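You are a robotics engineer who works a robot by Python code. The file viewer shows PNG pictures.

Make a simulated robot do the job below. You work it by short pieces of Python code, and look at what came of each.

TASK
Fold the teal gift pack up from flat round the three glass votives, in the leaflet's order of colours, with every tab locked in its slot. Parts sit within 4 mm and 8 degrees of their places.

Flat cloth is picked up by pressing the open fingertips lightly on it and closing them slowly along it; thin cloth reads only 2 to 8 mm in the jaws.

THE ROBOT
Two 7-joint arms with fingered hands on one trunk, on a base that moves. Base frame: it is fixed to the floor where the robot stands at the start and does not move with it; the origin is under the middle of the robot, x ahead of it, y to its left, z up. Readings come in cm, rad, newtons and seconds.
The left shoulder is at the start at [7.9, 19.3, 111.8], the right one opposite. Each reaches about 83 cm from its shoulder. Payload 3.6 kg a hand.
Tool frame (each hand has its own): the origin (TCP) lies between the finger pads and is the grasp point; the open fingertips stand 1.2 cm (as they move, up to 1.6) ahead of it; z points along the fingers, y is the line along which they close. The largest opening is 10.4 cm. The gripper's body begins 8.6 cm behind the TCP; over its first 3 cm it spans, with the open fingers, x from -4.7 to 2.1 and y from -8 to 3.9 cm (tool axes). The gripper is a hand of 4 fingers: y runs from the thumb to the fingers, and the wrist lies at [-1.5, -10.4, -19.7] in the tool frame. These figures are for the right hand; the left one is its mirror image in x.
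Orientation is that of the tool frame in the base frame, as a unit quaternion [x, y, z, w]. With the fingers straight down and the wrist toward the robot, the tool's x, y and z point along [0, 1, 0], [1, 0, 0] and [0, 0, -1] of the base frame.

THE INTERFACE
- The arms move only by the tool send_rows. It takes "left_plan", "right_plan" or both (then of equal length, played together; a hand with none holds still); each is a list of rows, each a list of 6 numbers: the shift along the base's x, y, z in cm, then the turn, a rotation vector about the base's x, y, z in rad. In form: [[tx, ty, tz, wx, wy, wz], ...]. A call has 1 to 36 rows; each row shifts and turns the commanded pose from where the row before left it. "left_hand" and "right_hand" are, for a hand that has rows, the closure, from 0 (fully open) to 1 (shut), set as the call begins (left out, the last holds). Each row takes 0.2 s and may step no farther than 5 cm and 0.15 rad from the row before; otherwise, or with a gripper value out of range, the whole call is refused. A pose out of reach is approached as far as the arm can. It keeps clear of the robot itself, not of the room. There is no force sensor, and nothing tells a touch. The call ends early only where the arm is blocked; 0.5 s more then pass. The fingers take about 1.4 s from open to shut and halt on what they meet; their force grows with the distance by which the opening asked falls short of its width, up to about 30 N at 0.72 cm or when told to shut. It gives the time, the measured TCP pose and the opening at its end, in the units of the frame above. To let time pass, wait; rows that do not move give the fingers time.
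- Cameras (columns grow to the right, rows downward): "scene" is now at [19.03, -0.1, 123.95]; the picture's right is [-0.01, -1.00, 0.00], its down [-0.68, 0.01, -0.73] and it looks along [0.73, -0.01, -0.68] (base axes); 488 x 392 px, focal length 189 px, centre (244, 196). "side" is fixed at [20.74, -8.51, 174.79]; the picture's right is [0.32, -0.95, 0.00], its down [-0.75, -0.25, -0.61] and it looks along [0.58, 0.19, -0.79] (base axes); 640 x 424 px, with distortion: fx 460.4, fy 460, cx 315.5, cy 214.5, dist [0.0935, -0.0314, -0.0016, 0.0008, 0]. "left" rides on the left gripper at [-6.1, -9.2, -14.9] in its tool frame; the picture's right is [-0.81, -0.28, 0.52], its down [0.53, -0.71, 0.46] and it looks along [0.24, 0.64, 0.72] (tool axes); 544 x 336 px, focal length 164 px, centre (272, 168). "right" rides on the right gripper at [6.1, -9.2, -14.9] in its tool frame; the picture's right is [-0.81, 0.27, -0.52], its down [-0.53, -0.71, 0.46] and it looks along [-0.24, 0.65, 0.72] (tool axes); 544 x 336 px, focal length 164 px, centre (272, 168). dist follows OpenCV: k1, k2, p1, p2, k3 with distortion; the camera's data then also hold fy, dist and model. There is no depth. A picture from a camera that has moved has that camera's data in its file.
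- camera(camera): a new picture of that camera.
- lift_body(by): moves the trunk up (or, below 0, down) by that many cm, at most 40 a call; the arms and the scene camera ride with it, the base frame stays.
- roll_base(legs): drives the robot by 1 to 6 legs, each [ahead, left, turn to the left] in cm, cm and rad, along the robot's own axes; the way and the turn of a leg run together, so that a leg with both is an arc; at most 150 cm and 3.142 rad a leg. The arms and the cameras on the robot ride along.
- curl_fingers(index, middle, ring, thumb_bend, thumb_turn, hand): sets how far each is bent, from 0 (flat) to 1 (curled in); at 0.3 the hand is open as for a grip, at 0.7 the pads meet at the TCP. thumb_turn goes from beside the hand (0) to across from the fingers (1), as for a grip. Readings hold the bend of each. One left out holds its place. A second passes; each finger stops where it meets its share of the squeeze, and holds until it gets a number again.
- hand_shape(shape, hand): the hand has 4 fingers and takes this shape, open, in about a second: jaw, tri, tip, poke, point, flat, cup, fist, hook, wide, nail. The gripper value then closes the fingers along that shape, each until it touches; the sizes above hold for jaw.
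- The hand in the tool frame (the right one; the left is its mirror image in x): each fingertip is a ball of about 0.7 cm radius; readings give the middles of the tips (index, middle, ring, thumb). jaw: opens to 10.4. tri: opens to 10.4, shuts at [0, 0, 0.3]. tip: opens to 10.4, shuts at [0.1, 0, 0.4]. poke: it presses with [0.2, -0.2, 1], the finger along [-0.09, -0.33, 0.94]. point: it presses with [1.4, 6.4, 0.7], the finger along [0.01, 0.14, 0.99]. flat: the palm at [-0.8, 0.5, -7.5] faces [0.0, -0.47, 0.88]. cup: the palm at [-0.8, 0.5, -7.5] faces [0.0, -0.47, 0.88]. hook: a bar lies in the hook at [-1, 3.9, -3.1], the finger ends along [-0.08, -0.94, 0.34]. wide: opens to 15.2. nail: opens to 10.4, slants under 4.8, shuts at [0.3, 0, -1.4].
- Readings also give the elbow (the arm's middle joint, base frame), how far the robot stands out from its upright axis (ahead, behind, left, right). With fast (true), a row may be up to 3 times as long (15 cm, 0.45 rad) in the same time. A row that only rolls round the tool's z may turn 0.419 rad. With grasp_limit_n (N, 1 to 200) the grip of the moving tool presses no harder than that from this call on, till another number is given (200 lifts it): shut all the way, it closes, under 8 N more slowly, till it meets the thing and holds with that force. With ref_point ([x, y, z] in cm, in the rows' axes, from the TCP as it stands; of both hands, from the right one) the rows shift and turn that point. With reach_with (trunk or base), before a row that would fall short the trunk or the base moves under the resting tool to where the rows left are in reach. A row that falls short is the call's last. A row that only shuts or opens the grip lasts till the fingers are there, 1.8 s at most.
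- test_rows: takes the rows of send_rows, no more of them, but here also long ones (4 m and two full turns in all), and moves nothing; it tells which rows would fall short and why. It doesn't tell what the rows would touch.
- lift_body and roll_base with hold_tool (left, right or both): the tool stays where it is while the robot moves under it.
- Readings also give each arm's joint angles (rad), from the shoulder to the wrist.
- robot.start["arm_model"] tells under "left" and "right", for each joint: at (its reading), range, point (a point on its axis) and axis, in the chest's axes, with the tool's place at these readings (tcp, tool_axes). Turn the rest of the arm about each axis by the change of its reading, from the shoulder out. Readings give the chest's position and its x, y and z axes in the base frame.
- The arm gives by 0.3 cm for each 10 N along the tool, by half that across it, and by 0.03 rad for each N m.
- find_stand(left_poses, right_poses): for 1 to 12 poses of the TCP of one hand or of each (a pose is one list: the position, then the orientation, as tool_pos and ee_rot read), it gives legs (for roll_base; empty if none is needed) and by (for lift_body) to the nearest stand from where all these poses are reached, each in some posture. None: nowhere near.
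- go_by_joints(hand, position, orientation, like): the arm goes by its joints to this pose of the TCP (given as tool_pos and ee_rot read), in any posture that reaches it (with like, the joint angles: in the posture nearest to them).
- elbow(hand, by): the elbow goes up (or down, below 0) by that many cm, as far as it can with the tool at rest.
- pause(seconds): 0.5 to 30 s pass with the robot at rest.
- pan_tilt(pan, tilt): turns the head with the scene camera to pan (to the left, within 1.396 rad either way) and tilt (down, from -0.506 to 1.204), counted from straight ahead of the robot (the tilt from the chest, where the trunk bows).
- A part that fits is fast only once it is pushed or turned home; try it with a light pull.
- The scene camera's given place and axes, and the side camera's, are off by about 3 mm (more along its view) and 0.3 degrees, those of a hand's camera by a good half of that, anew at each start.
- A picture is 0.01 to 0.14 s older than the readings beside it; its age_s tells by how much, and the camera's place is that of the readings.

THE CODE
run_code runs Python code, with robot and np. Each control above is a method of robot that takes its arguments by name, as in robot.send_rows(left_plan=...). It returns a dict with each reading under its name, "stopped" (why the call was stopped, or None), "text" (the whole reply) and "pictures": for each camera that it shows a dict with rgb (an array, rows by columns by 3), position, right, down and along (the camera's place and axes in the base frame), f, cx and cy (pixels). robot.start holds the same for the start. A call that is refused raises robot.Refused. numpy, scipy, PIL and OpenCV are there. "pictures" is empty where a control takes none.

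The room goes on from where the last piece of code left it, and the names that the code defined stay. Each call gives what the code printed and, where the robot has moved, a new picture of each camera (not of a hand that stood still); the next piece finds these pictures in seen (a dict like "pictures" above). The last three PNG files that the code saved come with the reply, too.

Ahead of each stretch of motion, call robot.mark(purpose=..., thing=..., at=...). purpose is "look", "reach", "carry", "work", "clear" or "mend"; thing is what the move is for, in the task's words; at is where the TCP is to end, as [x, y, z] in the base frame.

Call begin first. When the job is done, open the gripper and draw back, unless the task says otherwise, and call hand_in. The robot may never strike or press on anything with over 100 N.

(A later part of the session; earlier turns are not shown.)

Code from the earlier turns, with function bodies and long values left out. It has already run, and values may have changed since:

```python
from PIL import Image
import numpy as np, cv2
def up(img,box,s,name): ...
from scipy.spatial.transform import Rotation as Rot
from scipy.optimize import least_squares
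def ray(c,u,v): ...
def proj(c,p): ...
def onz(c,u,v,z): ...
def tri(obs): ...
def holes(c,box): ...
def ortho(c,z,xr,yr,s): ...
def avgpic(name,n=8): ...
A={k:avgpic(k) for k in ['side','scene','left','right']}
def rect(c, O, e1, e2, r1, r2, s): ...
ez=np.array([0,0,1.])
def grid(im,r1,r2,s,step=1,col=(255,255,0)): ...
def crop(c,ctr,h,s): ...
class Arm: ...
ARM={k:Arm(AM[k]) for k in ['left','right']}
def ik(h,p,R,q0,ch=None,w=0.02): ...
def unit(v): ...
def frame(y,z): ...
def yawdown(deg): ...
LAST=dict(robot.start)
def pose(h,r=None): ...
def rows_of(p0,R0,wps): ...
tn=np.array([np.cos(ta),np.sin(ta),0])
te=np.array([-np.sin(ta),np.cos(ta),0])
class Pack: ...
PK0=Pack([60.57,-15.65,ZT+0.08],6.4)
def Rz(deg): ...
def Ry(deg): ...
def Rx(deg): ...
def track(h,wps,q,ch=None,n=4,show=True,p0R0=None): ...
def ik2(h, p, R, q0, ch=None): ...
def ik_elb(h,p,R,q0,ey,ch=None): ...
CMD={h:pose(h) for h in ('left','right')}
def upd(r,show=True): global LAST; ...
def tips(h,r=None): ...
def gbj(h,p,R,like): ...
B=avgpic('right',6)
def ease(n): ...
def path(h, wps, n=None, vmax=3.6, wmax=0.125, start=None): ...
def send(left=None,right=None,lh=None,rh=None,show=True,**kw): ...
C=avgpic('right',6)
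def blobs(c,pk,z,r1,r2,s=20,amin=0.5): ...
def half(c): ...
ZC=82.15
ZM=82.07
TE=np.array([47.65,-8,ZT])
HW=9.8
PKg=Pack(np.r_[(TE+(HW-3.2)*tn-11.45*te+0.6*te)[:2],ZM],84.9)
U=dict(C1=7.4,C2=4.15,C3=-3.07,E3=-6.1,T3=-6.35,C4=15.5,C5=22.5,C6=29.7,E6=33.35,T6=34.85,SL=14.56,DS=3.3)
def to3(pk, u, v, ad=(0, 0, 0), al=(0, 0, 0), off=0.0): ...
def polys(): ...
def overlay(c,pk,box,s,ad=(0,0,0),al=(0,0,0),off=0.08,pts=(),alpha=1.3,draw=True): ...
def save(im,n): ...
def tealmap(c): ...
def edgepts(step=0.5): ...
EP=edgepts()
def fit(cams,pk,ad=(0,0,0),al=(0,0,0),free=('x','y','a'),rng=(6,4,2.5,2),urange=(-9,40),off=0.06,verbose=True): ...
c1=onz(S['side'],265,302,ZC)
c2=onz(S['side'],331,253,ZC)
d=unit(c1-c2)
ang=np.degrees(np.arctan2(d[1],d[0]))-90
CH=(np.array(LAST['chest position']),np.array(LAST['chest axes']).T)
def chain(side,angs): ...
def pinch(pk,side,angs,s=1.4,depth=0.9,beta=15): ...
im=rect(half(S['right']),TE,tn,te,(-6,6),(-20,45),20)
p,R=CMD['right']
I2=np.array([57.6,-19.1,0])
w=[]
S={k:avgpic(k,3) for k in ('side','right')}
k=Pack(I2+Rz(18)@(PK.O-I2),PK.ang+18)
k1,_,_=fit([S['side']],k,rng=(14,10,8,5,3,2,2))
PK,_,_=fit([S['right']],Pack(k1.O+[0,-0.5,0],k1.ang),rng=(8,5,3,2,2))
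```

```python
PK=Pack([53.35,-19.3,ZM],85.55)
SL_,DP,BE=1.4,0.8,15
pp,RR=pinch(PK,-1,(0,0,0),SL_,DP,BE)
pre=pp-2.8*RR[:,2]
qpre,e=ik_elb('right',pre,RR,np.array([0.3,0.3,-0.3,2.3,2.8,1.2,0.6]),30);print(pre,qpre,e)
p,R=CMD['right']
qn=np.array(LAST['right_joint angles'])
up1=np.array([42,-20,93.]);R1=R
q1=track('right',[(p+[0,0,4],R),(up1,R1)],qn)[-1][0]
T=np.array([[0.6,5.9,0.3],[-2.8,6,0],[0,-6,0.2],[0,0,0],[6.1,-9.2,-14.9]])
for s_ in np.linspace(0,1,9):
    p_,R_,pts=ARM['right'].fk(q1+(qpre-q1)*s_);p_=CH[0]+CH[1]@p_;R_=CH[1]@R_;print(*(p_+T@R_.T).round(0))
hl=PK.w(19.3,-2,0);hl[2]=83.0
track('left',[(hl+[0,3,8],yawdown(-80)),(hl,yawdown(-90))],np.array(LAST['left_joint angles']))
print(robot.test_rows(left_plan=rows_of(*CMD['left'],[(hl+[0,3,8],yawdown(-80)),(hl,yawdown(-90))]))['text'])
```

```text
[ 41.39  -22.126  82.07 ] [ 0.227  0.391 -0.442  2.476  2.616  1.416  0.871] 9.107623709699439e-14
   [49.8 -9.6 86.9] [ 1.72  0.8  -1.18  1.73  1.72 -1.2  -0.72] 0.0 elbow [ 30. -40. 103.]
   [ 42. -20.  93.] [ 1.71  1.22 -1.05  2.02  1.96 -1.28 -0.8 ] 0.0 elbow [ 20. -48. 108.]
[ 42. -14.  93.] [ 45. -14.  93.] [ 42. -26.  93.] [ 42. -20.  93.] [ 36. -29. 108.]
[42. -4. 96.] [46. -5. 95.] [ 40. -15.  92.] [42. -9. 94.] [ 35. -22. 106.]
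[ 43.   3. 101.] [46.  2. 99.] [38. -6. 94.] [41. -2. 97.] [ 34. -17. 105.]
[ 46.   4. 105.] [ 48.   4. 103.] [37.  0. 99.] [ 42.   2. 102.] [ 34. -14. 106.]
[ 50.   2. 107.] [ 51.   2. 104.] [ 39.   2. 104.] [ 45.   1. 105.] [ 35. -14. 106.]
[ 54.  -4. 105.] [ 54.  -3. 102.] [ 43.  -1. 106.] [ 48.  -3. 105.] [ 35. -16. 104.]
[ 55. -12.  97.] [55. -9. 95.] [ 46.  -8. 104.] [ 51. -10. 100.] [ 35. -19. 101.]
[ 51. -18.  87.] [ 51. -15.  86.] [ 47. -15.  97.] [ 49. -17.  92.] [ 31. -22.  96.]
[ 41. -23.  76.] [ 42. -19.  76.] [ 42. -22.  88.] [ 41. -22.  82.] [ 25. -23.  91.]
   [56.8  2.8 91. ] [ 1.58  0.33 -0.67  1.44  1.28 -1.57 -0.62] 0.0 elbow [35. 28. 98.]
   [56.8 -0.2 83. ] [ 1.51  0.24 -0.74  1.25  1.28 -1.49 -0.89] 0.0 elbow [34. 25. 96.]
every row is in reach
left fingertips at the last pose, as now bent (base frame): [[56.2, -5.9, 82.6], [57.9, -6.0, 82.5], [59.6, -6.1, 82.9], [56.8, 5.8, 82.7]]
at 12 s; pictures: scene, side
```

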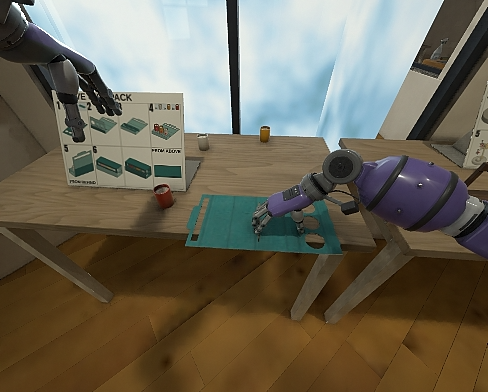

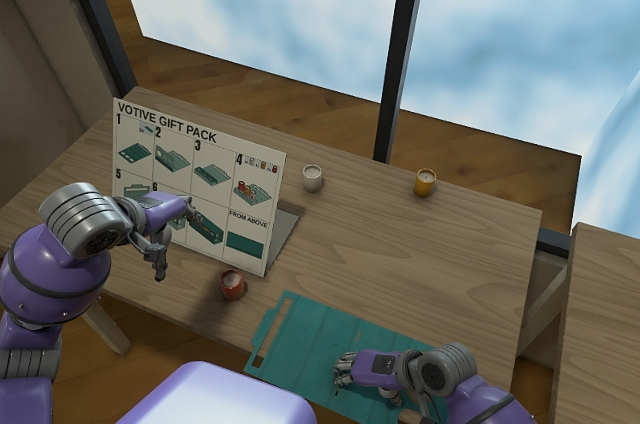

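```python
def chest(dx,dy,dz):
    return (CH[0]+[dx-0.4*dz,dy,dz],Ry(-31.6*dz/18.6)@CH[1])
seq=[(0,0,0),(15,0,0),(30,0,0),(60,0,0),(90,0,0),(110,0,0),(90,0,60),(90,0,110),(90,45,90),(90,90,90),(85,100,100)]
for cfg in ((0,0,0),(0,0,6),(0,0,10),(-8,-6,0)):
    ch=chest(*cfg);print(cfg)
    q=np.array([0.3,0.3,-0.3,2.3,2.7,1.2,0.6])
    for ey in (25,32):
        print('  pre',ik_elb('right',pre,RR,q,ey,ch)[0].round(2),ik_elb('right',pp,RR,q,ey,ch)[0].round(2))
    for an in seq:
        p_,R_=pinch(PK,-1,an,SL_,DP,BE);q,e=ik_elb('right',p_,R_,q,30,ch);print('  ',an,q.round(2),round(e,2))
    print('  left',ik2('left',PK.w(19.3,0,1),yawdown(-85),np.array([1.5,0.24,-0.74,1.25,1.28,-1.49,-0.89]),ch))
```

```text
(0, 0, 0)
  pre [ 0.15  0.22 -0.33  2.48  2.6   1.31  0.69] [ 0.24  0.21 -0.28  2.42  2.68  1.32  0.66]
  pre [ 0.27  0.46 -0.5   2.48  2.63  1.46  0.95] [ 0.34  0.46 -0.45  2.42  2.71  1.44  0.92]
   (0, 0, 0) [ 0.3   0.39 -0.39  2.42  2.7   1.41  0.84] 0.0
   (15, 0, 0) [ 0.41  0.4  -0.55  2.42  2.49  1.6   0.7 ] 0.0
   (30, 0, 0) [ 0.55  0.41 -0.72  2.38  2.3   1.77  0.55] 0.0
   (60, 0, 0) [ 0.88  0.43 -1.13  2.23  2.02  2.08  0.23] 0.0
   (90, 0, 0) [ 1.21  0.42 -1.57  2.05  1.91  2.28 -0.1 ] 1.03
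   (110, 0, 0) [ 1.14  0.41 -1.57  1.94  1.69  2.1  -0.38] 1.85
   (90, 0, 60) [ 1.75  0.42 -2.38  2.    1.91  2.44 -0.72] 0.0
   (90, 0, 110) [ 2.1   0.38 -2.86  2.2   1.97  2.23 -1.22] 0.0
   (90, 45, 90) [ 2.13  0.39 -2.76  2.25  2.08  1.91 -1.6 ] 0.0
   (90, 90, 90) [ 2.18  0.4  -2.64  2.34  2.52  1.5  -2.26] 0.0
   (85, 100, 100) [ 2.2   0.4  -2.56  2.38  2.74  1.44 -2.54] 0.0
  left (array([ 1.648,  0.442, -1.11 ,  1.427,  1.501, -1.212, -0.678]), np.float64(1.940042674201791e-05))
(0, 0, 6)
  pre [-0.01  0.21 -0.32  2.24  2.58  1.12  0.81] [ 0.07  0.21 -0.29  2.18  2.64  1.12  0.77]
  pre [ 0.11  0.47 -0.52  2.24  2.6   1.28  1.08] [ 0.18  0.46 -0.49  2.18  2.67  1.26  1.05]
   (0, 0, 0) [ 0.14  0.39 -0.42  2.18  2.65  1.22  0.96] 0.0
   (15, 0, 0) [ 0.23  0.4  -0.56  2.19  2.47  1.42  0.85] 0.0
   (30, 0, 0) [ 0.35  0.41 -0.72  2.16  2.31  1.61  0.73] 0.0
   (60, 0, 0) [ 0.68  0.44 -1.15  2.    2.1   1.99  0.47] 0.0
   (90, 0, 0) [ 0.98  0.41 -1.57  1.83  2.01  2.19  0.15] 1.57
   (110, 0, 0) [ 0.92  0.39 -1.57  1.72  1.78  2.05 -0.15] 2.72
   (90, 0, 60) [ 0.4   0.42 -0.9   1.71  1.09  1.34 -0.47] 0.0
   (90, 0, 110) [ 0.08  0.38 -0.36  1.92  0.32  0.59 -0.49] 0.0
   (90, 45, 90) [ 0.12  0.39 -0.44  1.99  0.17  0.27 -0.73] 0.0
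   (90, 90, 90) [ 0.19  0.4  -0.54  2.1   0.05 -0.37 -1.22] 0.0
   (85, 100, 100) [ 0.24  0.4  -0.59  2.15 -0.07 -0.62 -1.29] 0.0
  left (array([ 1.387,  0.347, -1.085,  1.198,  1.465, -1.161, -0.866]), np.float64(2.0523724877358682e-05))
(0, 0, 10)
  pre [-0.08  0.22 -0.33  2.06  2.54  1.01  0.9 ] [-0.01  0.21 -0.3   2.01  2.6   1.01  0.86]
  pre [ 0.05  0.47 -0.57  2.06  2.57  1.18  1.19] [ 0.11  0.47 -0.55  2.01  2.63  1.16  1.16]
   (0, 0, 0) [ 0.07  0.39 -0.46  2.01  2.62  1.11  1.07] 0.0
   (15, 0, 0) [ 0.15  0.4  -0.59  2.02  2.46  1.33  0.97] 0.0
   (30, 0, 0) [ 0.26  0.41 -0.75  1.99  2.32  1.53  0.85] 0.0
   (60, 0, 0) [ 0.64  0.44 -1.26  1.83  2.22  1.98  0.66] 0.0
   (90, 0, 0) [ 0.83  0.4  -1.57  1.69  2.07  2.12  0.29] 2.33
   (110, 0, 0) [ 0.78  0.37 -1.57  1.58  1.83  2.   -0.01] 3.68
   (90, 0, 60) [ 0.46  0.43 -1.12  1.49  1.22  1.55 -0.41] 0.0
   (90, 0, 110) [ 0.05  0.39 -0.44  1.72  0.35  0.72 -0.5 ] 0.0
   (90, 45, 90) [ 0.08  0.4  -0.51  1.8   0.25  0.4  -0.79] 0.0
   (90, 90, 90) [ 0.13  0.4  -0.59  1.92 -0.06 -0.23 -1.09] 0.0
   (85, 100, 100) [ 0.17  0.41 -0.63  1.97 -0.13 -0.48 -1.2 ] 0.0
  left (array([ 1.234,  0.256, -1.056,  0.985,  1.459, -1.128, -1.027]), np.float64(3.0508556648374354e-05))
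(-8, -6, 0)
  pre [ 0.57  0.24 -0.59  2.21  2.61  1.51  0.87] [ 0.62  0.23 -0.54  2.14  2.67  1.48  0.84]
  pre [ 0.81  0.49 -0.88  2.21  2.77  1.68  1.2 ] [ 0.85  0.49 -0.83  2.14  2.83  1.62  1.17]
   (0, 0, 0) [ 0.76  0.41 -0.73  2.14  2.77  1.58  1.06] 0.0
   (15, 0, 0) [ 0.92  0.42 -0.9   2.12  2.68  1.8   0.96] 0.0
   (30, 0, 0) [ 1.15  0.44 -1.16  2.06  2.67  2.02  0.9 ] 0.0
   (60, 0, 0) [ 1.47  0.4  -1.57  1.97  2.65  2.26  0.67] 2.28
   (90, 0, 0) [ 1.36  0.35 -1.57  1.86  2.16  2.12  0.04] 4.76
   (110, 0, 0) [ 1.3   0.34 -1.57  1.76  1.92  1.94 -0.27] 5.65
   (90, 0, 60) [ 1.26  0.44 -1.57  1.72  1.65  1.73 -0.75] 0.19
   (90, 0, 110) [ 2.04  0.4  -2.53  1.96  2.1   1.89 -1.17] 0.0
   (90, 45, 90) [ 2.03  0.41 -2.42  2.    2.18  1.55 -1.59] 0.0
   (90, 90, 90) [ 2.05  0.42 -2.28  2.06  2.66  1.17 -2.42] 0.0
   (85, 100, 100) [ 2.04  0.43 -2.19  2.08  2.9   1.14 -2.78] 0.0
  left (array([ 1.74 ,  0.334, -1.029,  0.918,  1.595, -1.322, -1.07 ]), np.float64(4.7307230281046544e-05))
at 12 s; pictures: none, as the robot has not moved
```

```python
keys=np.array([(0,0,0),(8,12,8),(20,24,22),(35,33,40),(55,40,65),(80,42,90),(105,40,105),(92,60,92),(90,90,90)],float)
def dense(keys,n=3): return np.vstack([np.linspace(keys[i],keys[i+1],n,endpoint=False) for i in range(len(keys)-1)]+[keys[-1:]])
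for cfg in ((0,0,0),(0,0,7)):
  for ey in (25,31):
    ch=chest(*cfg);print(cfg,ey)
    q=np.array([0.3,0.3,-0.3,2.3,2.7,1.2,0.6])
    for i,an in enumerate(dense(keys)):
        p_,R_=pinch(PK,-1,an,SL_,DP,BE);q,e=ik_elb('right',p_,R_,q,ey,ch)
        if i%3==0: print('  ',an,q.round(2),round(e,2))
ch=chest(0,0,7)
# joint path from the lifted pose to a pose above and right of the pinch
q1,e=ik('right',CMD['right'][0]+[0,0,7],CMD['right'][1],qn,ch);print(q1,e)
for tp,tR in ((np.array([40,-27,90.]),Rx(-25)@RR),(np.array([40,-24,90.]),Ry(20)@RR),(np.array([41,-25,90.]),RR)):
    q2,e=ik_elb('right',tp,tR,qpre,30,ch);print(tp,q2.round(2),e)
    for s_ in np.linspace(0,1,9):
        p_,R_,pts=ARM['right'].fk(q1+(q2-q1)*s_);p_=ch[0]+ch[1]@p_;R_=ch[1]@R_;print('   ',*(p_+T@R_.T).round(0))
```

```text
(0, 0, 0) 25
   [0. 0. 0.] [ 0.24  0.21 -0.28  2.42  2.68  1.32  0.66] 0.0
   [ 8. 12.  8.] [ 0.33  0.23 -0.5   2.35  2.24  1.48  0.46] 0.0
   [20. 24. 22.] [ 0.4   0.24 -0.67  2.18  1.75  1.52  0.15] 0.0
   [35. 33. 40.] [ 0.36  0.24 -0.64  2.02  1.27  1.31 -0.16] 0.0
   [55. 40. 65.] [ 0.22  0.22 -0.41  2.01  0.65  0.82 -0.37] 0.0
   [80. 42. 90.] [ 0.15  0.21 -0.23  2.21 -0.55  0.27  0.1 ] 0.0
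   [105.  40. 105.] [ 0.22  0.21 -0.31  2.36 -2.53  0.45  1.54] 0.0
   [92. 60. 92.] [ 0.19  0.21 -0.29  2.31 -2.3   0.34  1.38] 0.0
   [90. 90. 90.] [ 0.25  0.22 -0.38  2.34 -2.85  0.63  1.54] 0.0
(0, 0, 0) 31
   [0. 0. 0.] [ 0.32  0.42 -0.42  2.42  2.7   1.43  0.88] 0.0
   [ 8. 12.  8.] [ 0.49  0.44 -0.69  2.35  2.33  1.69  0.64] 0.0
   [20. 24. 22.] [ 0.64  0.46 -0.95  2.18  1.91  1.85  0.23] 0.0
   [35. 33. 40.] [ 0.59  0.46 -0.95  2.02  1.47  1.64 -0.23] 0.0
   [55. 40. 65.] [ 0.35  0.44 -0.64  2.01  0.95  1.01 -0.6 ] 0.0
   [80. 42. 90.] [ 0.22  0.42 -0.39  2.21  0.47  0.26 -0.84] 0.0
   [105.  40. 105.] [ 0.31  0.43 -0.45  2.36  0.14 -0.35 -1.01] 0.0
   [92. 60. 92.] [ 0.28  0.43 -0.44  2.31  0.15 -0.21 -0.96] 0.0
   [90. 90. 90.] [ 0.36  0.43 -0.54  2.34  0.02 -0.59 -1.16] 0.0
(0, 0, 7) 25
   [0. 0. 0.] [ 0.05  0.21 -0.29  2.14  2.63  1.09  0.79] 0.0
   [ 8. 12.  8.] [ 0.14  0.23 -0.49  2.07  2.22  1.31  0.67] 0.0
   [20. 24. 22.] [ 0.25  0.24 -0.68  1.88  1.76  1.48  0.4 ] 0.0
   [35. 33. 40.] [ 0.26  0.24 -0.7   1.69  1.29  1.43  0.06] 0.0
   [55. 40. 65.] [ 0.14  0.23 -0.47  1.67  0.62  1.03 -0.24] 0.0
   [80. 42. 90.] [ 0.03  0.21 -0.27  1.9  -0.24  0.48 -0.2 ] 0.0
   [105.  40. 105.] [ 0.05  0.21 -0.31  2.07 -2.02  0.27  1.  ] 0.0
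   [92. 60. 92.] [ 0.04  0.21 -0.31  2.01 -1.51  0.24  0.58] 0.0
   [90. 90. 90.] [ 0.08  0.22 -0.38  2.06 -2.66  0.39  1.35] 0.0
(0, 0, 7) 31
   [0. 0. 0.] [ 0.14  0.43 -0.47  2.14  2.65  1.21  1.03] 0.0
   [ 8. 12.  8.] [ 0.3   0.45 -0.72  2.07  2.34  1.53  0.85] 0.0
   [20. 24. 22.] [ 0.52  0.47 -1.05  1.88  2.01  1.83  0.51] 0.0
   [35. 33. 40.] [ 0.59  0.47 -1.19  1.69  1.63  1.84  0.02] 0.0
   [55. 40. 65.] [ 0.32  0.45 -0.81  1.67  0.98  1.25 -0.47] 0.0
   [80. 42. 90.] [ 0.12  0.43 -0.49  1.9   0.4   0.5  -0.75] 0.0
   [105.  40. 105.] [ 0.15  0.43 -0.51  2.07  0.06 -0.1  -0.93] 0.0
   [92. 60. 92.] [ 0.14  0.43 -0.51  2.01  0.57  0.03 -1.36] 0.0
   [90. 90. 90.] [ 0.2   0.44 -0.59  2.06 -0.08 -0.34 -1.05] 0.0
[ 1.502  0.741 -1.265  1.57   1.74  -1.13  -0.851] 8.147002424425422e-06
[ 40. -27.  90.] [-0.01  0.39 -0.39  2.35  2.34  1.33  0.66] 1.0343251548629687e-10
    [49. -4. 90.] [53. -4. 90.] [ 50. -16.  90.] [ 50. -10.  90.] [ 43. -19. 105.]
    [49.  6. 93.] [52.  5. 93.] [46. -5. 89.] [48. -0. 91.] [ 40. -13. 103.]
    [49. 10. 98.] [52.  9. 97.] [43.  3. 92.] [46.  6. 95.] [ 38.  -8. 103.]
    [ 51.  10. 104.] [ 53.   9. 101.] [42.  7. 96.] [ 47.   8. 100.] [ 36.  -7. 105.]
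    [ 54.   5. 106.] [ 55.   5. 103.] [ 43.   7. 101.] [ 49.   6. 104.] [ 36.  -8. 106.]
    [ 56.  -3. 105.] [ 56.  -3. 102.] [ 45.   2. 104.] [ 51.  -1. 104.] [ 35. -11. 106.]
    [ 55. -13. 100.] [ 55. -11.  97.] [ 47.  -6. 104.] [ 51.  -9. 102.] [ 33. -16. 104.]
    [ 50. -23.  92.] [ 50. -20.  90.] [ 45. -15. 101.] [ 47. -19.  96.] [ 30. -20. 101.]
    [ 40. -30.  85.] [ 41. -27.  83.] [ 40. -25.  95.] [ 40. -27.  90.] [ 24. -24.  99.]
[ 40. -24.  90.] [ 0.32  0.38 -0.34  2.47  3.01  1.93  0.66] 2.536514833833923e-14
    [49. -4. 90.] [53. -4. 90.] [ 50. -16.  90.] [ 50. -10.  90.] [ 43. -19. 105.]
    [50.  7. 98.] [53.  6. 97.] [47. -3. 92.] [49.  2. 95.] [ 41. -12. 105.]
    [ 52.  11. 107.] [ 55.   9. 106.] [45.  5. 99.] [ 49.   7. 103.] [ 39.  -8. 108.]
    [ 55.   7. 115.] [ 57.   7. 112.] [ 46.   7. 107.] [ 51.   7. 111.] [ 39.  -7. 112.]
    [ 59.  -1. 116.] [ 60.  -0. 113.] [ 49.   4. 113.] [ 54.   1. 114.] [ 39. -10. 114.]
    [ 61. -10. 111.] [ 61.  -8. 108.] [ 51.  -3. 114.] [ 56.  -7. 112.] [ 39. -14. 113.]
    [ 58. -18. 102.] [ 58. -15. 100.] [ 52. -11. 110.] [ 55. -14. 106.] [ 38. -19. 111.]
    [ 50. -22.  92.] [ 50. -19.  91.] [ 50. -19. 103.] [ 50. -20.  97.] [ 34. -22. 107.]
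    [ 38. -25.  84.] [ 39. -21.  84.] [ 42. -24.  96.] [ 40. -24.  90.] [ 28. -25. 104.]
[ 41. -25.  90.] [ 0.04  0.38 -0.29  2.45  2.75  1.37  0.78] 3.8999610279525284e-13
    [49. -4. 90.] [53. -4. 90.] [ 50. -16.  90.] [ 50. -10.  90.] [ 43. -19. 105.]
    [48.  6. 95.] [52.  6. 94.] [46. -4. 90.] [47.  1. 93.] [ 40. -12. 104.]
    [ 49.  11. 102.] [ 51.  10. 101.] [42.  4. 95.] [46.  7. 99.] [ 38.  -8. 106.]
    [ 51.  10. 108.] [ 53.   9. 106.] [ 41.   7. 102.] [ 46.   8. 105.] [ 37.  -7. 108.]
    [ 54.   4. 111.] [ 55.   4. 107.] [ 43.   6. 108.] [ 49.   5. 109.] [ 37. -10. 110.]
    [ 57.  -5. 108.] [ 57.  -3. 105.] [ 46.  -0. 110.] [ 51.  -2. 109.] [ 37. -14. 109.]
    [ 56. -13. 101.] [ 56. -11.  99.] [ 48.  -8. 109.] [ 52. -11. 105.] [ 35. -19. 106.]
    [ 51. -21.  92.] [ 51. -17.  91.] [ 47. -17. 103.] [ 48. -19.  98.] [ 31. -23. 102.]
    [ 41. -26.  84.] [ 42. -22.  84.] [ 41. -25.  96.] [ 41. -25.  90.] [ 25. -26.  99.]
at 12 s; pictures: none, as the robot has not moved
```

```python
robot.mark(purpose='clear',thing='teal gift pack',at=(CMD['right'][0]+[0,0,6]).tolist())
r=robot.lift_body(by=6)
upd(r,False)
for h in CMD: CMD[h]=pose(h)
print(r['text'])
CH=(np.array(LAST['chest position']),np.array(LAST['chest axes']).T)
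tp,tR=np.array([40,-27,92.]),Rx(-25)@RR
q2,e=ik_elb('right',tp,tR,qpre,30);print(q2,e)
q1=np.array(LAST['right_joint angles'])
for s_ in np.linspace(0,1,13):
    p_,R_,pts=ARM['right'].fk(q1+(q2-q1)*s_);p_=CH[0]+CH[1]@p_;R_=CH[1]@R_;print('   ',*(p_+T@R_.T).round(0))
```

```text
t: 13.5
left_tool_pos: [53.92, 26.37, 116.56]
left_ee_rot: [0.707, 0.707, -0.001, -0.001]
left_gripper_width: 10.37
left_shape: jaw
left_bend: [0.3, 0.3, 0.3, 0.3, 0.97]
left_fingertips: [[-0.59, 5.76, 0.38], [1.12, 5.89, 0.36], [2.81, 6.03, 0.1], [0.03, -5.88, 0.15]]
left_joint angles: [1.754, 0.737, -0.445, 1.792, 0.963, -2.009, 0.531]
left_elbow: [30.5, 39.37, 113.32]
right_tool_pos: [49.92, -9.56, 88.84]
right_ee_rot: [0.023, 1.0, 0.0, 0.002]
right_gripper_width: 10.4
right_shape: jaw
right_bend: [0.3, 0.3, 0.3, 0.29, 0.97]
right_fingertips: [[0.61, 5.81, 0.27], [-1.15, 5.92, 0.39], [-2.81, 5.91, 0.02], [-0.02, -6.02, 0.07]]
right_joint angles: [1.323, 0.646, -0.794, 1.658, 1.475, -1.401, -0.794]
right_elbow: [27.86, -36.24, 101.65]
trunk travel left (down, up): [-41.0, 12.6]
robot x, y, heading: [-0.2, -0.01, 0.003]
stands out: [61.6, 26.0, 47.1, 44.3]
chest position: [5.12, 0.04, 118.58]
chest axes: [[0.8876, 0.0, -0.4606], [0.0, 1.0, 0.0], [0.4606, 0.0, 0.8876]]
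head pan, tilt: [-0.012, 0.752]
[ 0.095  0.385 -0.372  2.486  2.356  1.408  0.567] 8.208716718160318e-11
    [50. -4. 89.] [53. -4. 89.] [ 50. -16.  89.] [ 50. -10.  89.] [ 43. -19. 104.]
    [49.  2. 91.] [53.  2. 91.] [48. -9. 88.] [49. -3. 90.] [ 41. -15. 102.]
    [49.  7. 95.] [52.  6. 95.] [46. -3. 89.] [48.  2. 93.] [ 40. -12. 102.]
    [ 50.   9. 100.] [53.  7. 99.] [44.  1. 92.] [47.  5. 96.] [ 38. -10. 103.]
    [ 51.   8. 104.] [ 53.   7. 103.] [43.  4. 96.] [ 47.   6. 100.] [ 37.  -9. 104.]
    [ 52.   6. 108.] [ 54.   5. 105.] [ 43.   5. 100.] [ 48.   5. 104.] [ 36.  -9. 105.]
    [ 54.   1. 110.] [ 55.   1. 107.] [ 44.   4. 103.] [ 49.   2. 106.] [ 35. -10. 106.]
    [ 55.  -4. 109.] [ 56.  -4. 106.] [ 45.   1. 106.] [ 50.  -2. 107.] [ 34. -12. 107.]
    [ 55. -11. 107.] [ 56. -10. 104.] [ 46.  -3. 107.] [ 51.  -7. 107.] [ 34. -15. 106.]
    [ 54. -17. 103.] [ 55. -15. 100.] [ 46.  -9. 107.] [ 50. -13. 105.] [ 32. -17. 105.]
    [ 51. -22.  98.] [ 52. -20.  96.] [ 46. -14. 105.] [ 48. -18. 101.] [ 30. -20. 104.]
    [ 47. -27.  92.] [ 47. -24.  90.] [ 44. -20. 101.] [ 45. -23.  97.] [ 27. -22. 102.]
    [ 40. -30.  87.] [ 41. -27.  85.] [ 40. -25.  97.] [ 40. -27.  92.] [ 24. -24. 101.]
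at 13 s; pictures: scene, right, left, side
```

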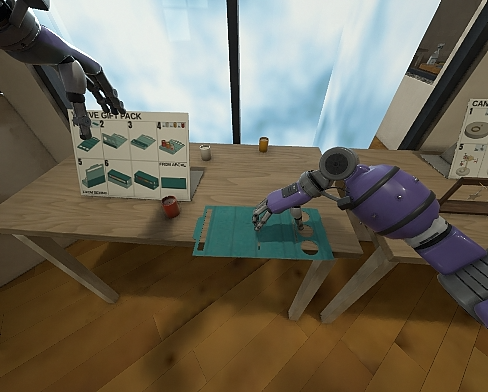

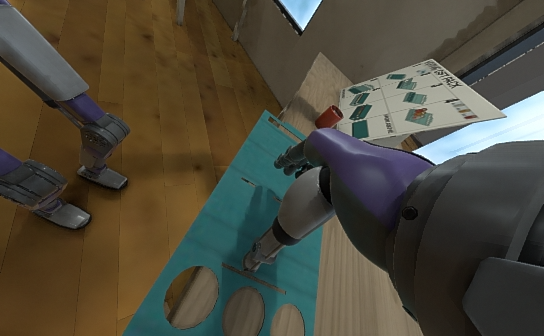

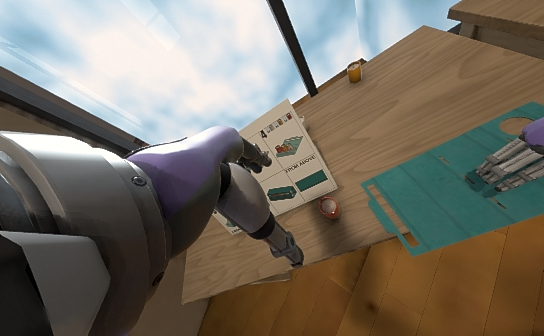

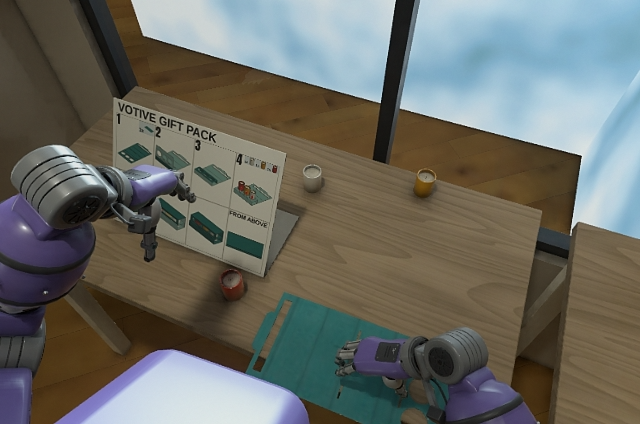

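```python
tp,tR=np.array([40.3,-27,91.]),Rx(-35)@RR
q2,e=ik_elb('right',tp,tR,qpre,30);print(q2,e)
robot.mark(purpose='reach',thing='end flap of the gift pack',at=pp.tolist())
r=gbj('right',tp,tR,q2)
r=upd(robot.hand_shape(shape='tri',hand='right'),False);print(r['text'])
```

```text
[ 0.094  0.389 -0.422  2.382  2.184  1.371  0.563] 3.2483800554876937e-14
left [ 53.99  26.33 116.82] err [ 0.07 -0.04  0.26] [ 0.    -0.003  0.   ] w 10.37 q [1.756, 0.738, -0.443, 1.792, 0.963, -2.009, 0.531]
right [ 40.26 -27.01  91.01] err [-0.04 -0.01  0.01] [ 0.004 -0.006 -0.002] w 10.4 q [0.077, 0.354, -0.4, 2.379, 2.173, 1.337, 0.548]
t: 18.0
left_tool_pos: [54.0, 26.33, 116.83]
left_ee_rot: [0.707, 0.707, 0.0, 0.0]
left_gripper_width: 10.37
left_shape: jaw
left_bend: [0.3, 0.3, 0.3, 0.3, 0.97]
left_fingertips: [[-0.59, 5.76, 0.38], [1.12, 5.89, 0.36], [2.81, 6.03, 0.1], [0.03, -5.88, 0.15]]
left_joint angles: [1.756, 0.738, -0.443, 1.792, 0.963, -2.009, 0.531]
left_elbow: [30.35, 39.22, 113.21]
right_tool_pos: [40.35, -26.91, 91.06]
right_ee_rot: [0.51, -0.378, 0.725, -0.268]
right_gripper_width: 10.19
right_shape: tri
right_bend: [0.31, 0.3, 0.94, 0.3, 0.97]
right_fingertips: [[0.97, 5.78, 0.34], [-0.91, 5.95, 0.34], [-2.39, -0.69, -5.3], [-0.02, -6.02, 0.07]]
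right_joint angles: [0.08, 0.353, -0.4, 2.379, 2.171, 1.335, 0.546]
right_elbow: [-2.11, -28.88, 89.5]
trunk travel left (down, up): [-41.0, 12.6]
robot x, y, heading: [-0.2, -0.01, 0.003]
stands out: [61.5, 26.0, 47.1, 35.8]
chest position: [5.1, 0.04, 118.58]
chest axes: [[0.8877, 0.0, -0.4604], [0.0, 1.0, 0.0], [0.4604, 0.0, 0.8877]]
head pan, tilt: [-0.012, 0.752]
at 18 s; pictures: scene, right, side
```

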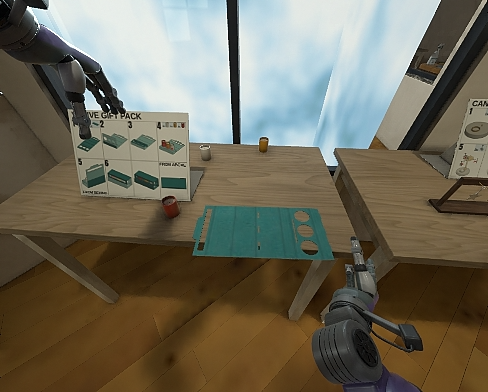

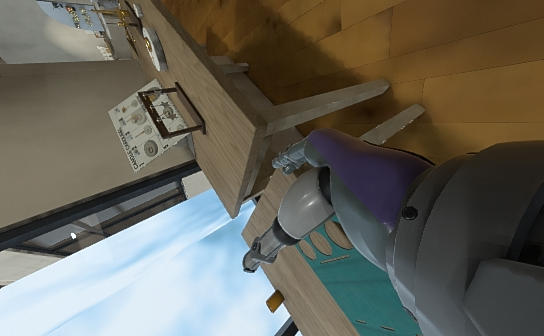

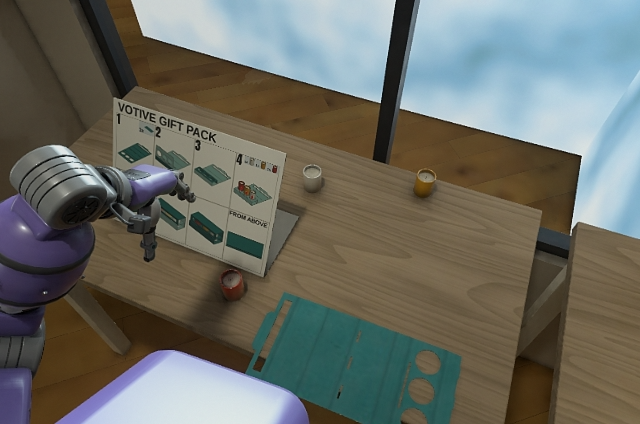

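```python
robot.mark(purpose='reach',thing='base of the gift pack',at=PK.w(24,0,-1).tolist())
r=upd(robot.hand_shape(shape='flat',hand='left'),False);print(LAST['left_fingertips'],LAST['left_bend'])
SL_,DP,BE=1.25,0.75,9
pp,RR=pinch(PK,-1,(1,0.5,0),SL_,DP,BE)
pre=pp-2.6*RR[:,2]
w=[(pre,RR),(pp,RR)]+[pinch(PK,-1,an,SL_,DP,BE) for an in dense(keys,3)[1:]]
print(len(w),robot.test_rows(right_plan=rows_of(*CMD['right'],w))['text'])
k1,_,_=fit([avgpic('side',3)],Pack(PK.O+[0,0.5,0],PK.ang))
```

```text
[[-1.08, 9.29, -2.06], [1.03, 10.1, -1.47], [3.16, 9.24, -1.85], [-4.85, 5.24, -4.55]] [0.03, 0.04, 0.05, 0.33, 0.18]
26 every row is in reach
right fingertips at the last pose, as now bent (base frame): [[46.1, 1.7, 83.2], [46.4, 1.8, 84.9], [40.4, -4.3, 87.4], [45.2, -10.0, 84.1]]
{'x': 53.6, 'y': -19.15, 'a': 87.12} n [279] med 0.11
at 19 s; pictures: scene, left, side
```

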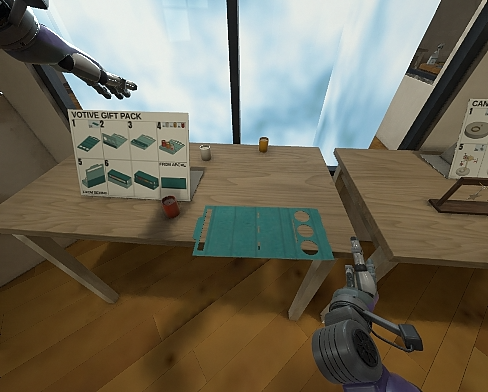

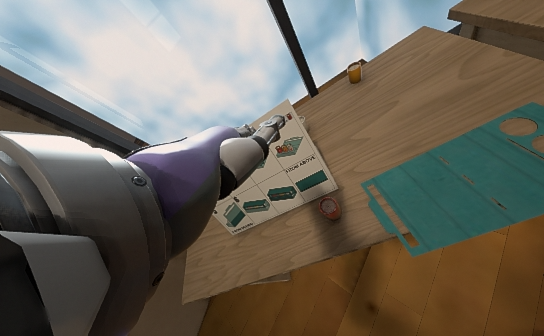

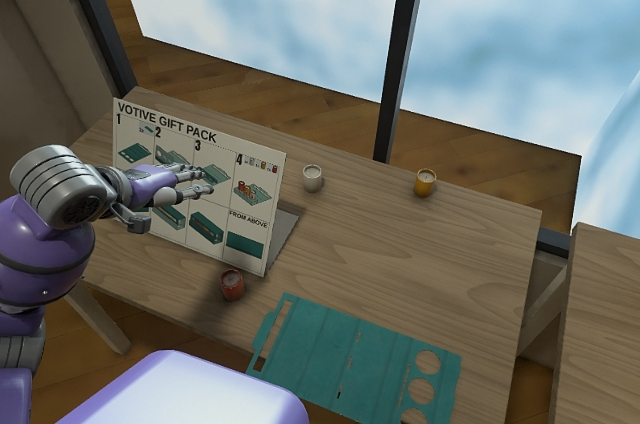

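```python
PK=Pack([53.62,-19.65,ZM],87.1)
pp,RR=pinch(PK,-1,(1,0.5,0),SL_,DP,BE)
pre=pp-2.6*RR[:,2]
RH=yawdown(PK.ang-180+4)
TIPL=np.array([1.03,10.1,-1.47])
def holdL(u,v,dz): 
    t=PK.w(u,v);t[2]=ZC+0.75+dz;return t-RH@TIPL,RH
hp,_=holdL(13.3,-1.5,1.5)
wl=path('left',[(hp+[-1,5,13],yawdown(-60)),(hp+[0,0.5,3],RH),(hp,RH)])
wr=path('right',[(pre+[-0.8,-0.8,3.5],Rx(-12)@RR),(pre,RR)],n=len(wl))
print(len(wl),robot.test_rows(left_plan=rows_of(*CMD['left'],wl),right_plan=rows_of(*CMD['right'],wr))['text'])
robot.mark(purpose='reach',thing='base and end flap of the gift pack',at=hp.tolist())
r=send(left=wl,right=wr,rh=0.55)
print(tips('left'),tips('right'),LAST['right_fingertips'],LAST['left_shape'])
```

```text
17 every row is in reach
left fingertips at the last pose, as now bent (base frame): [[53.7, -5.8, 85.2], [55.9, -6.5, 84.7], [58.0, -5.6, 85.0], [50.0, -1.8, 87.8]]
right fingertips at the last pose, as now bent (base frame): [[41.9, -24.1, 76.5], [42.4, -22.3, 76.4], [37.0, -19.4, 82.9], [42.0, -22.9, 88.3]]
left [54.56  3.64 83.12] err [-0.01  0.    0.19] [0.    0.    0.003] w 0.0 q [1.367, 0.386, -0.86, 1.292, 1.37, -1.335, -0.955]
right [ 41.88 -22.98  82.41] err [ 0.06 -0.01  0.07] [-0.002 -0.002 -0.005] w 4.59 q [0.038, 0.358, -0.293, 2.304, 2.698, 1.058, 0.766]
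[[53.531 -5.975 85.6  ]
 [55.822 -6.915 85.12 ]
 [58.034 -6.046 85.59 ]
 [50.674 -2.027 87.83 ]] [[ 42.046 -24.062  79.41 ]
 [ 42.368 -22.383  79.372]
 [ 37.085 -19.34   82.962]
 [ 42.245 -23.032  85.553]] [[0.94, 3.03, 0.37], [-0.77, 3.02, 0.33], [-2.53, -0.66, -5.45], [0.06, -3.14, 0.39]] flat
at 23 s; pictures: scene, right, left, side
```

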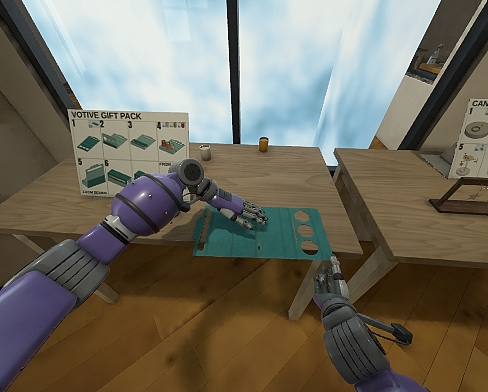

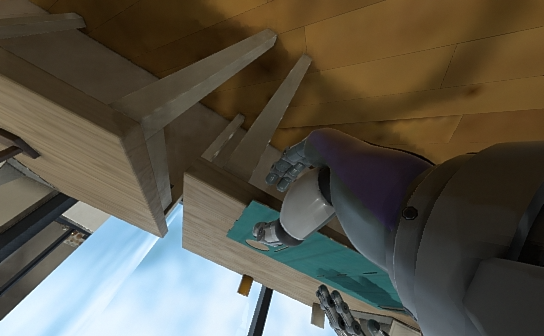

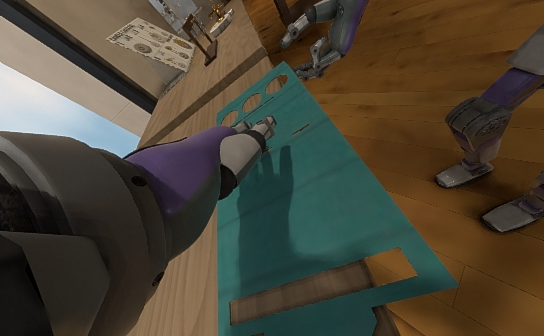

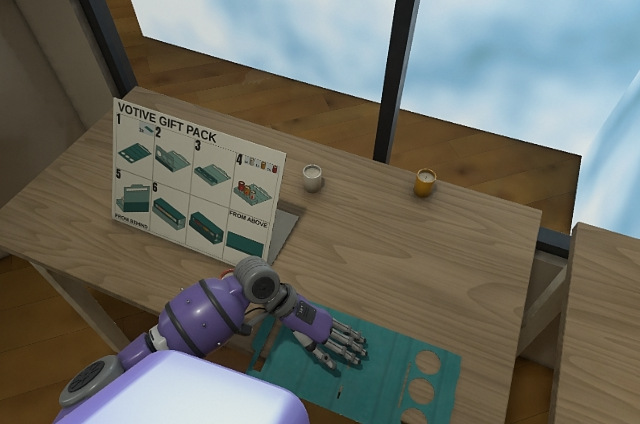

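```python
S={k:avgpic(k,3) for k in ('side','left','right','scene')}
print(LAST['left_fingertips'],LAST['left_bend'])
kl,_,_=fit([S['left']],PK,free=('x','y','z','a'),rng=(8,5,3,2,2))
fit([S['left']],PK,rng=(8,5,3,2,2))
fit([S['side']],PK)
fit([S['scene']],PK)
fit([S['right']],PK,free=('x','y'))
save(overlay(S['left'],kl,(190,0,480,336),4,pts=np.vstack([tips('left'),tips('right')])),'a.png')
save(overlay(S['right'],PK,(200,130,420,336),5,pts=tips('right')),'b.png')
```

```text
[[-1.24, 9.59, -2.48], [1.03, 10.58, -2.0], [3.26, 9.76, -2.47], [-4.01, 5.58, -4.71]] [0.0, 0.01, 0.0, 0.71, 0.0]
{'x': 53.26, 'y': -19.47, 'z': 82.05, 'a': 87.12} n [249] med 0.11
{'x': 53.27, 'y': -19.47, 'a': 87.12} n [248] med 0.11
{'x': 53.6, 'y': -19.15, 'a': 87.08} n [232] med 0.12
{'x': 52.78, 'y': -19.78, 'a': 87.0} n [305] med 0.36
{'x': 53.53, 'y': -18.9} n [32] med 0.13
at 23 s; pictures: a.png, b.png
```

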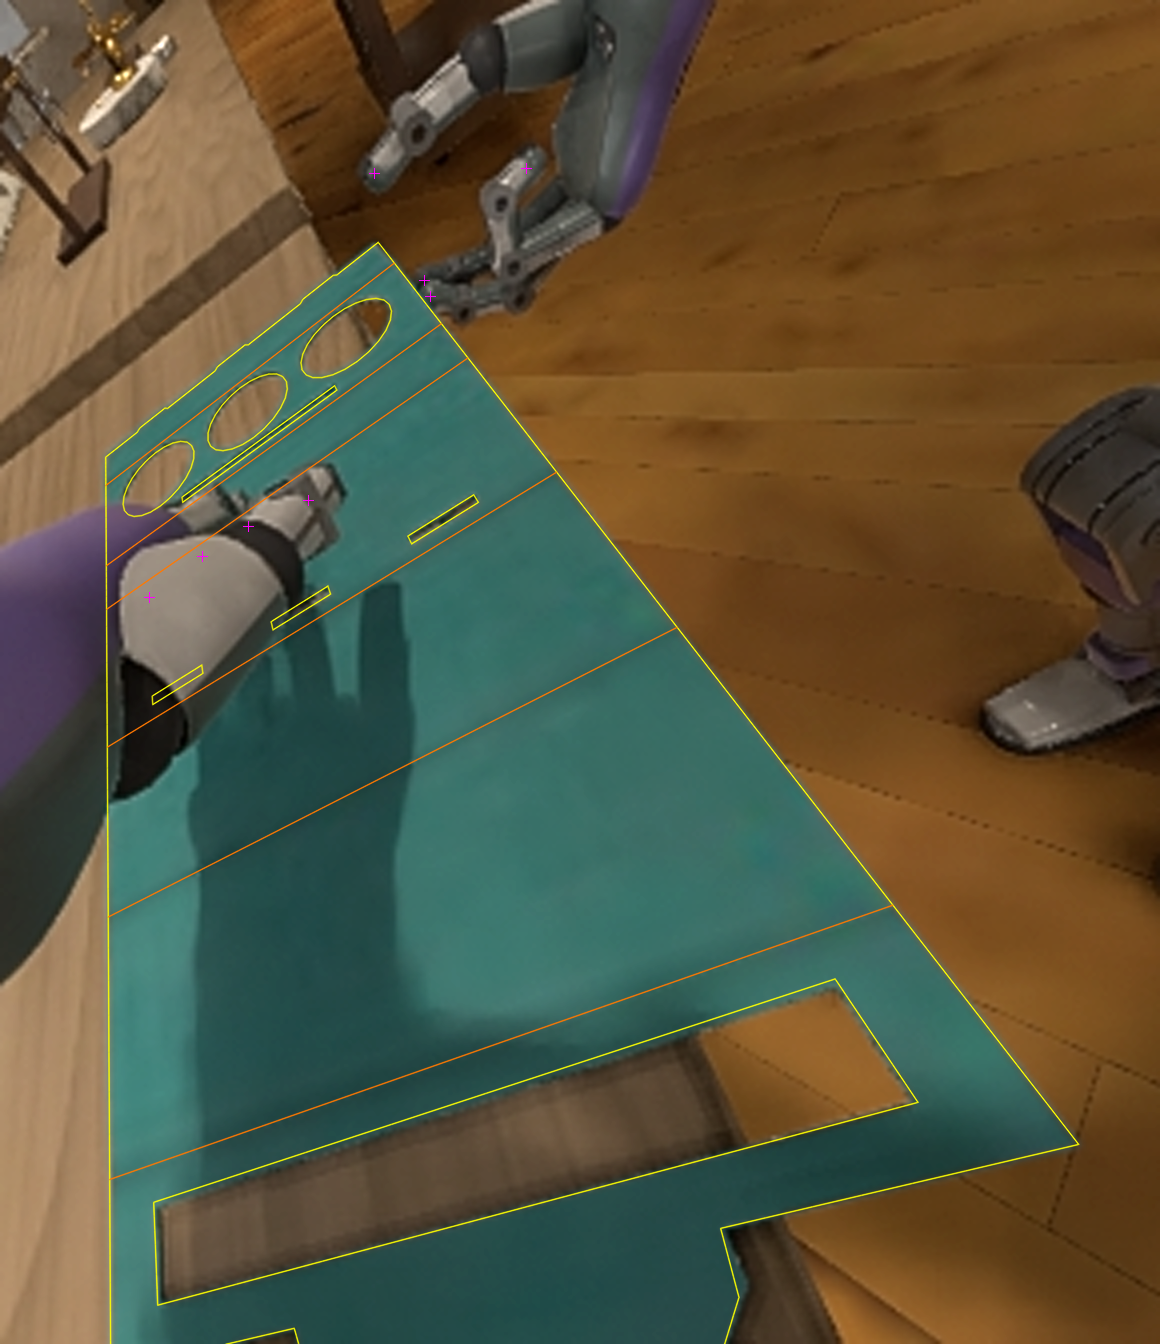

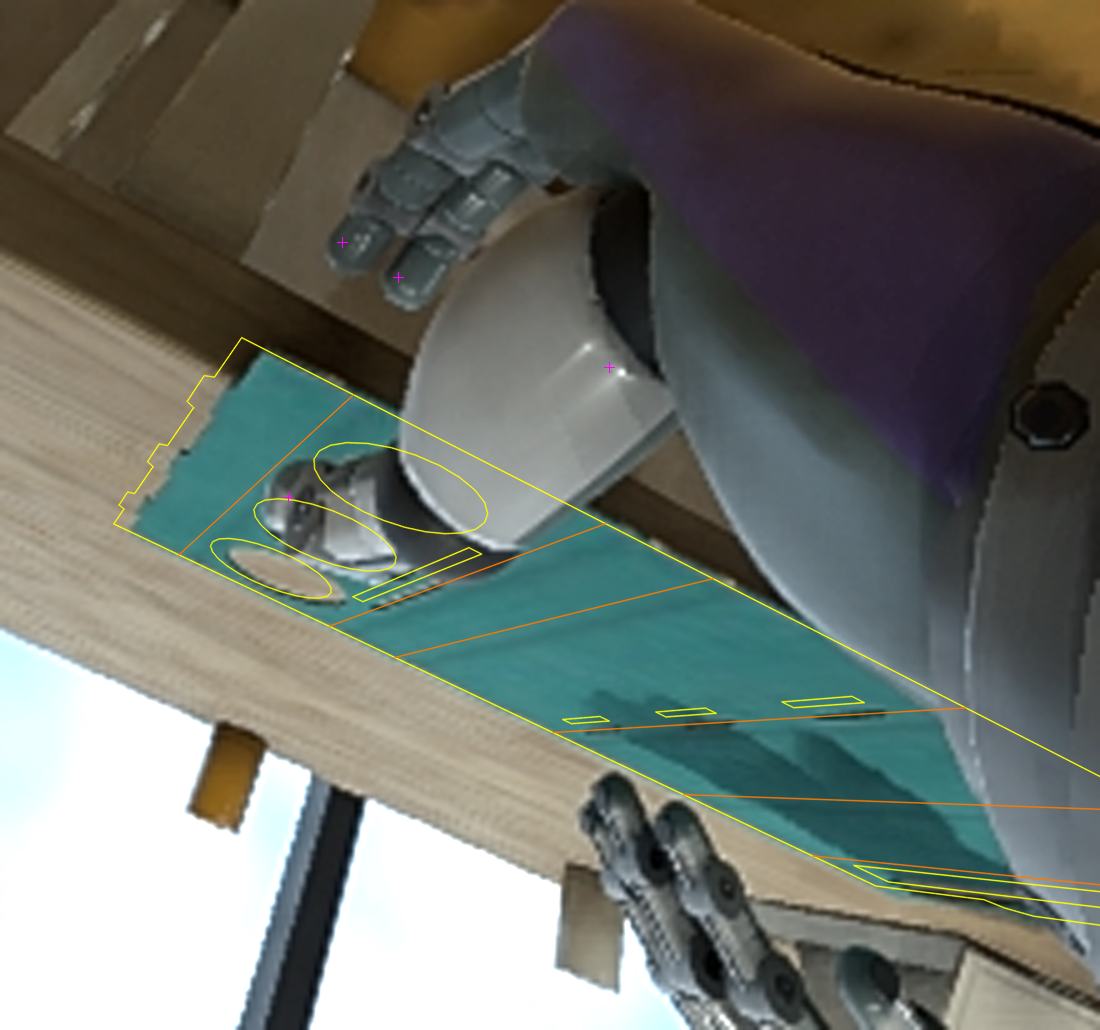

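```python
from scipy.ndimage import map_coordinates
def corr(c,pk,ad=(0,0,0),al=(0,0,0),rg=2,off=0.06,urange=(-9,40)):
    ep=[e for e in EP if urange[0]<=e[0][0]<=urange[1]]
    Pa=np.array([to3(pk,*e[0],ad,al,off) for e in ep]);Pb=np.array([to3(pk,*(e[0]+0.05*e[1]),ad,al,off) for e in ep])
    tm=tealmap(c);hc=half(c);q=proj(hc,Pa);t=proj(hc,Pb)-q;t/=np.linalg.norm(t,axis=1)[:,None]+1e-9;nn=np.stack([-t[:,1],t[:,0]],1)
    ss=np.arange(-rg,rg+0.01,0.25);idx=[];tg=[]
    for i in range(len(q)):
        if (Pa[i]-c['position'])@c['along']<2 or not(rg+1<q[i,0]<tm.shape[1]-rg-2 and rg+1<q[i,1]<tm.shape[0]-rg-2): continue
        pp_=q[i]+ss[:,None]*nn[i];pr=map_coordinates(tm,[pp_[:,1],pp_[:,0]],order=1)
        if pr.max()<0.2 or pr.min()>-0.03: continue
        mid=(pr.max()+pr.min())/2;cr=np.nonzero((pr[:-1]-mid)*(pr[1:]-mid)<0)[0]
        if len(cr)==0: continue
        sx=ss[cr]+0.25*(mid-pr[cr])/(pr[cr+1]-pr[cr]);sx=sx[np.argmin(abs(sx))]
        idx.append(i);tg.append(q[i]+sx*nn[i])
    return np.array([pk.loc(p_) for p_ in Pa[idx]]),np.array(tg),nn[idx]
def adj(c,d):
    M=np.stack([c['right'],c['down'],c['along']],1);c=dict(c)
    c['position']=c['position']+M@d[:3];M=M@Rot.from_rotvec(np.radians(d[3:6])).as_matrix()
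    c['right'],c['down'],c['along']=M.T;return c
obs=[]
P00=Pack(np.r_[PK0.w(-0.4,0.1)[:2],ZM],6.4)
for nm,c,j in (('side',A['side'],0),('scene',A['scene'],0),('left',A['left'],0),('right',A['right'],0),('right',B,0),('right',C,0),('side',S['side'],1),('scene',S['scene'],1),('left',S['left'],1),('right',S['right'],1)):
    k_,_,_=fit([c],[P00,PK][j],rng=(6,4,3,2,2),free=('x','y','a') if c is not S['right'] else ('x','y'))
    obs.append((nm,c,j,*corr(c,k_)))
cn=['side','scene','left','right']
def fb(x):
    res=[]
    for i,(nm,c,j,loc,tg,nn) in enumerate(obs):
        k_=Pack([x[24+3*j],x[25+3*j],x[30]],x[26+3*j])
        d=x[6*cn.index(nm):][:6]+x[31+6*i:][:6]
        Pw=k_.O+loc[:,:1]*k_.u+loc[:,1:2]*k_.v+loc[:,2:]*ez
        e=((proj(half(adj(c,d)),Pw)-tg)*nn).sum(1)/0.3
        res.append(np.sign(e)*np.sqrt(2*(np.sqrt(1+e*e)-1))*np.sqrt(min(1,30/len(e))))
        res.append(x[31+6*i:][:6]/(np.array([.07,.07,.07,.12,.12,.12]) if nm!='side' else 1e-3))
    for i,nm in enumerate(cn): res.append(x[6*i:6*i+6]/(np.array([.3,.3,.5,.3,.3,.3])*(1 if i<2 else 0.6)))
    res.append([(x[30]-82.07)/0.1])
    return np.concatenate(res)
x0=np.r_[np.zeros(24),*P00.O[:2],6.4,*PK.O[:2],PK.ang,ZM,np.zeros(6*len(obs))]
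rb=least_squares(fb,x0);x=rb.x
CAL={nm:x[6*i:6*i+6] for i,nm in enumerate(cn)};print(CAL,x[24:31],rb.cost)
cov=np.linalg.inv(rb.jac.T@rb.jac);print(np.sqrt(np.diag(cov))[24:31])
PK=Pack([x[27],x[28],x[30]],x[29])
def pic(nm,n=3): return adj(avgpic(nm,n),CAL[nm])
save(overlay(adj(S['right'],CAL['right']),PK,(200,130,420,336),5,pts=np.vstack([tips('right'),tips('left')])),'b.png')
save(overlay(adj(S['left'],CAL['left']),PK,(230,0,400,170),7,pts=np.vstack([tips('right'),tips('left')])),'a.png')
```

```text
{'x': 60.5, 'y': -15.29, 'a': 6.57} n [356] med 0.18
{'x': 59.56, 'y': -15.72, 'a': 6.56} n [269] med 0.38
{'x': 60.49, 'y': -15.19, 'a': 6.47} n [280] med 0.25
{'x': 60.05, 'y': -15.99, 'a': 6.39} n [272] med 0.24
{'x': 59.97, 'y': -15.65, 'a': 6.44} n [212] med 0.11
{'x': 59.93, 'y': -15.79, 'a': 6.39} n [147] med 0.11
{'x': 53.6, 'y': -19.15, 'a': 87.08} n [232] med 0.12
{'x': 52.78, 'y': -19.78, 'a': 86.99} n [304] med 0.35
{'x': 53.27, 'y': -19.47, 'a': 87.12} n [248] med 0.11
{'x': 53.52, 'y': -18.97} n [26] med 0.17
{'side': array([-0.091, -0.104, -0.288, -0.183,  0.062, -0.032]), 'scene': array([-0.32 , -0.18 , -0.194,  0.259, -0.113, -0.029]), 'left': array([-0.038,  0.123, -0.125, -0.054,  0.126, -0.029]), 'right': array([-0.203, -0.26 ,  0.012,  0.101, -0.13 , -0.017])} [ 60.244 -15.455   6.55   53.338 -19.296  87.137  82.021] 62.197256949528914
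[0.072 0.05  0.096 0.076 0.049 0.108 0.068]
at 23 s; pictures: b.png, a.png
```

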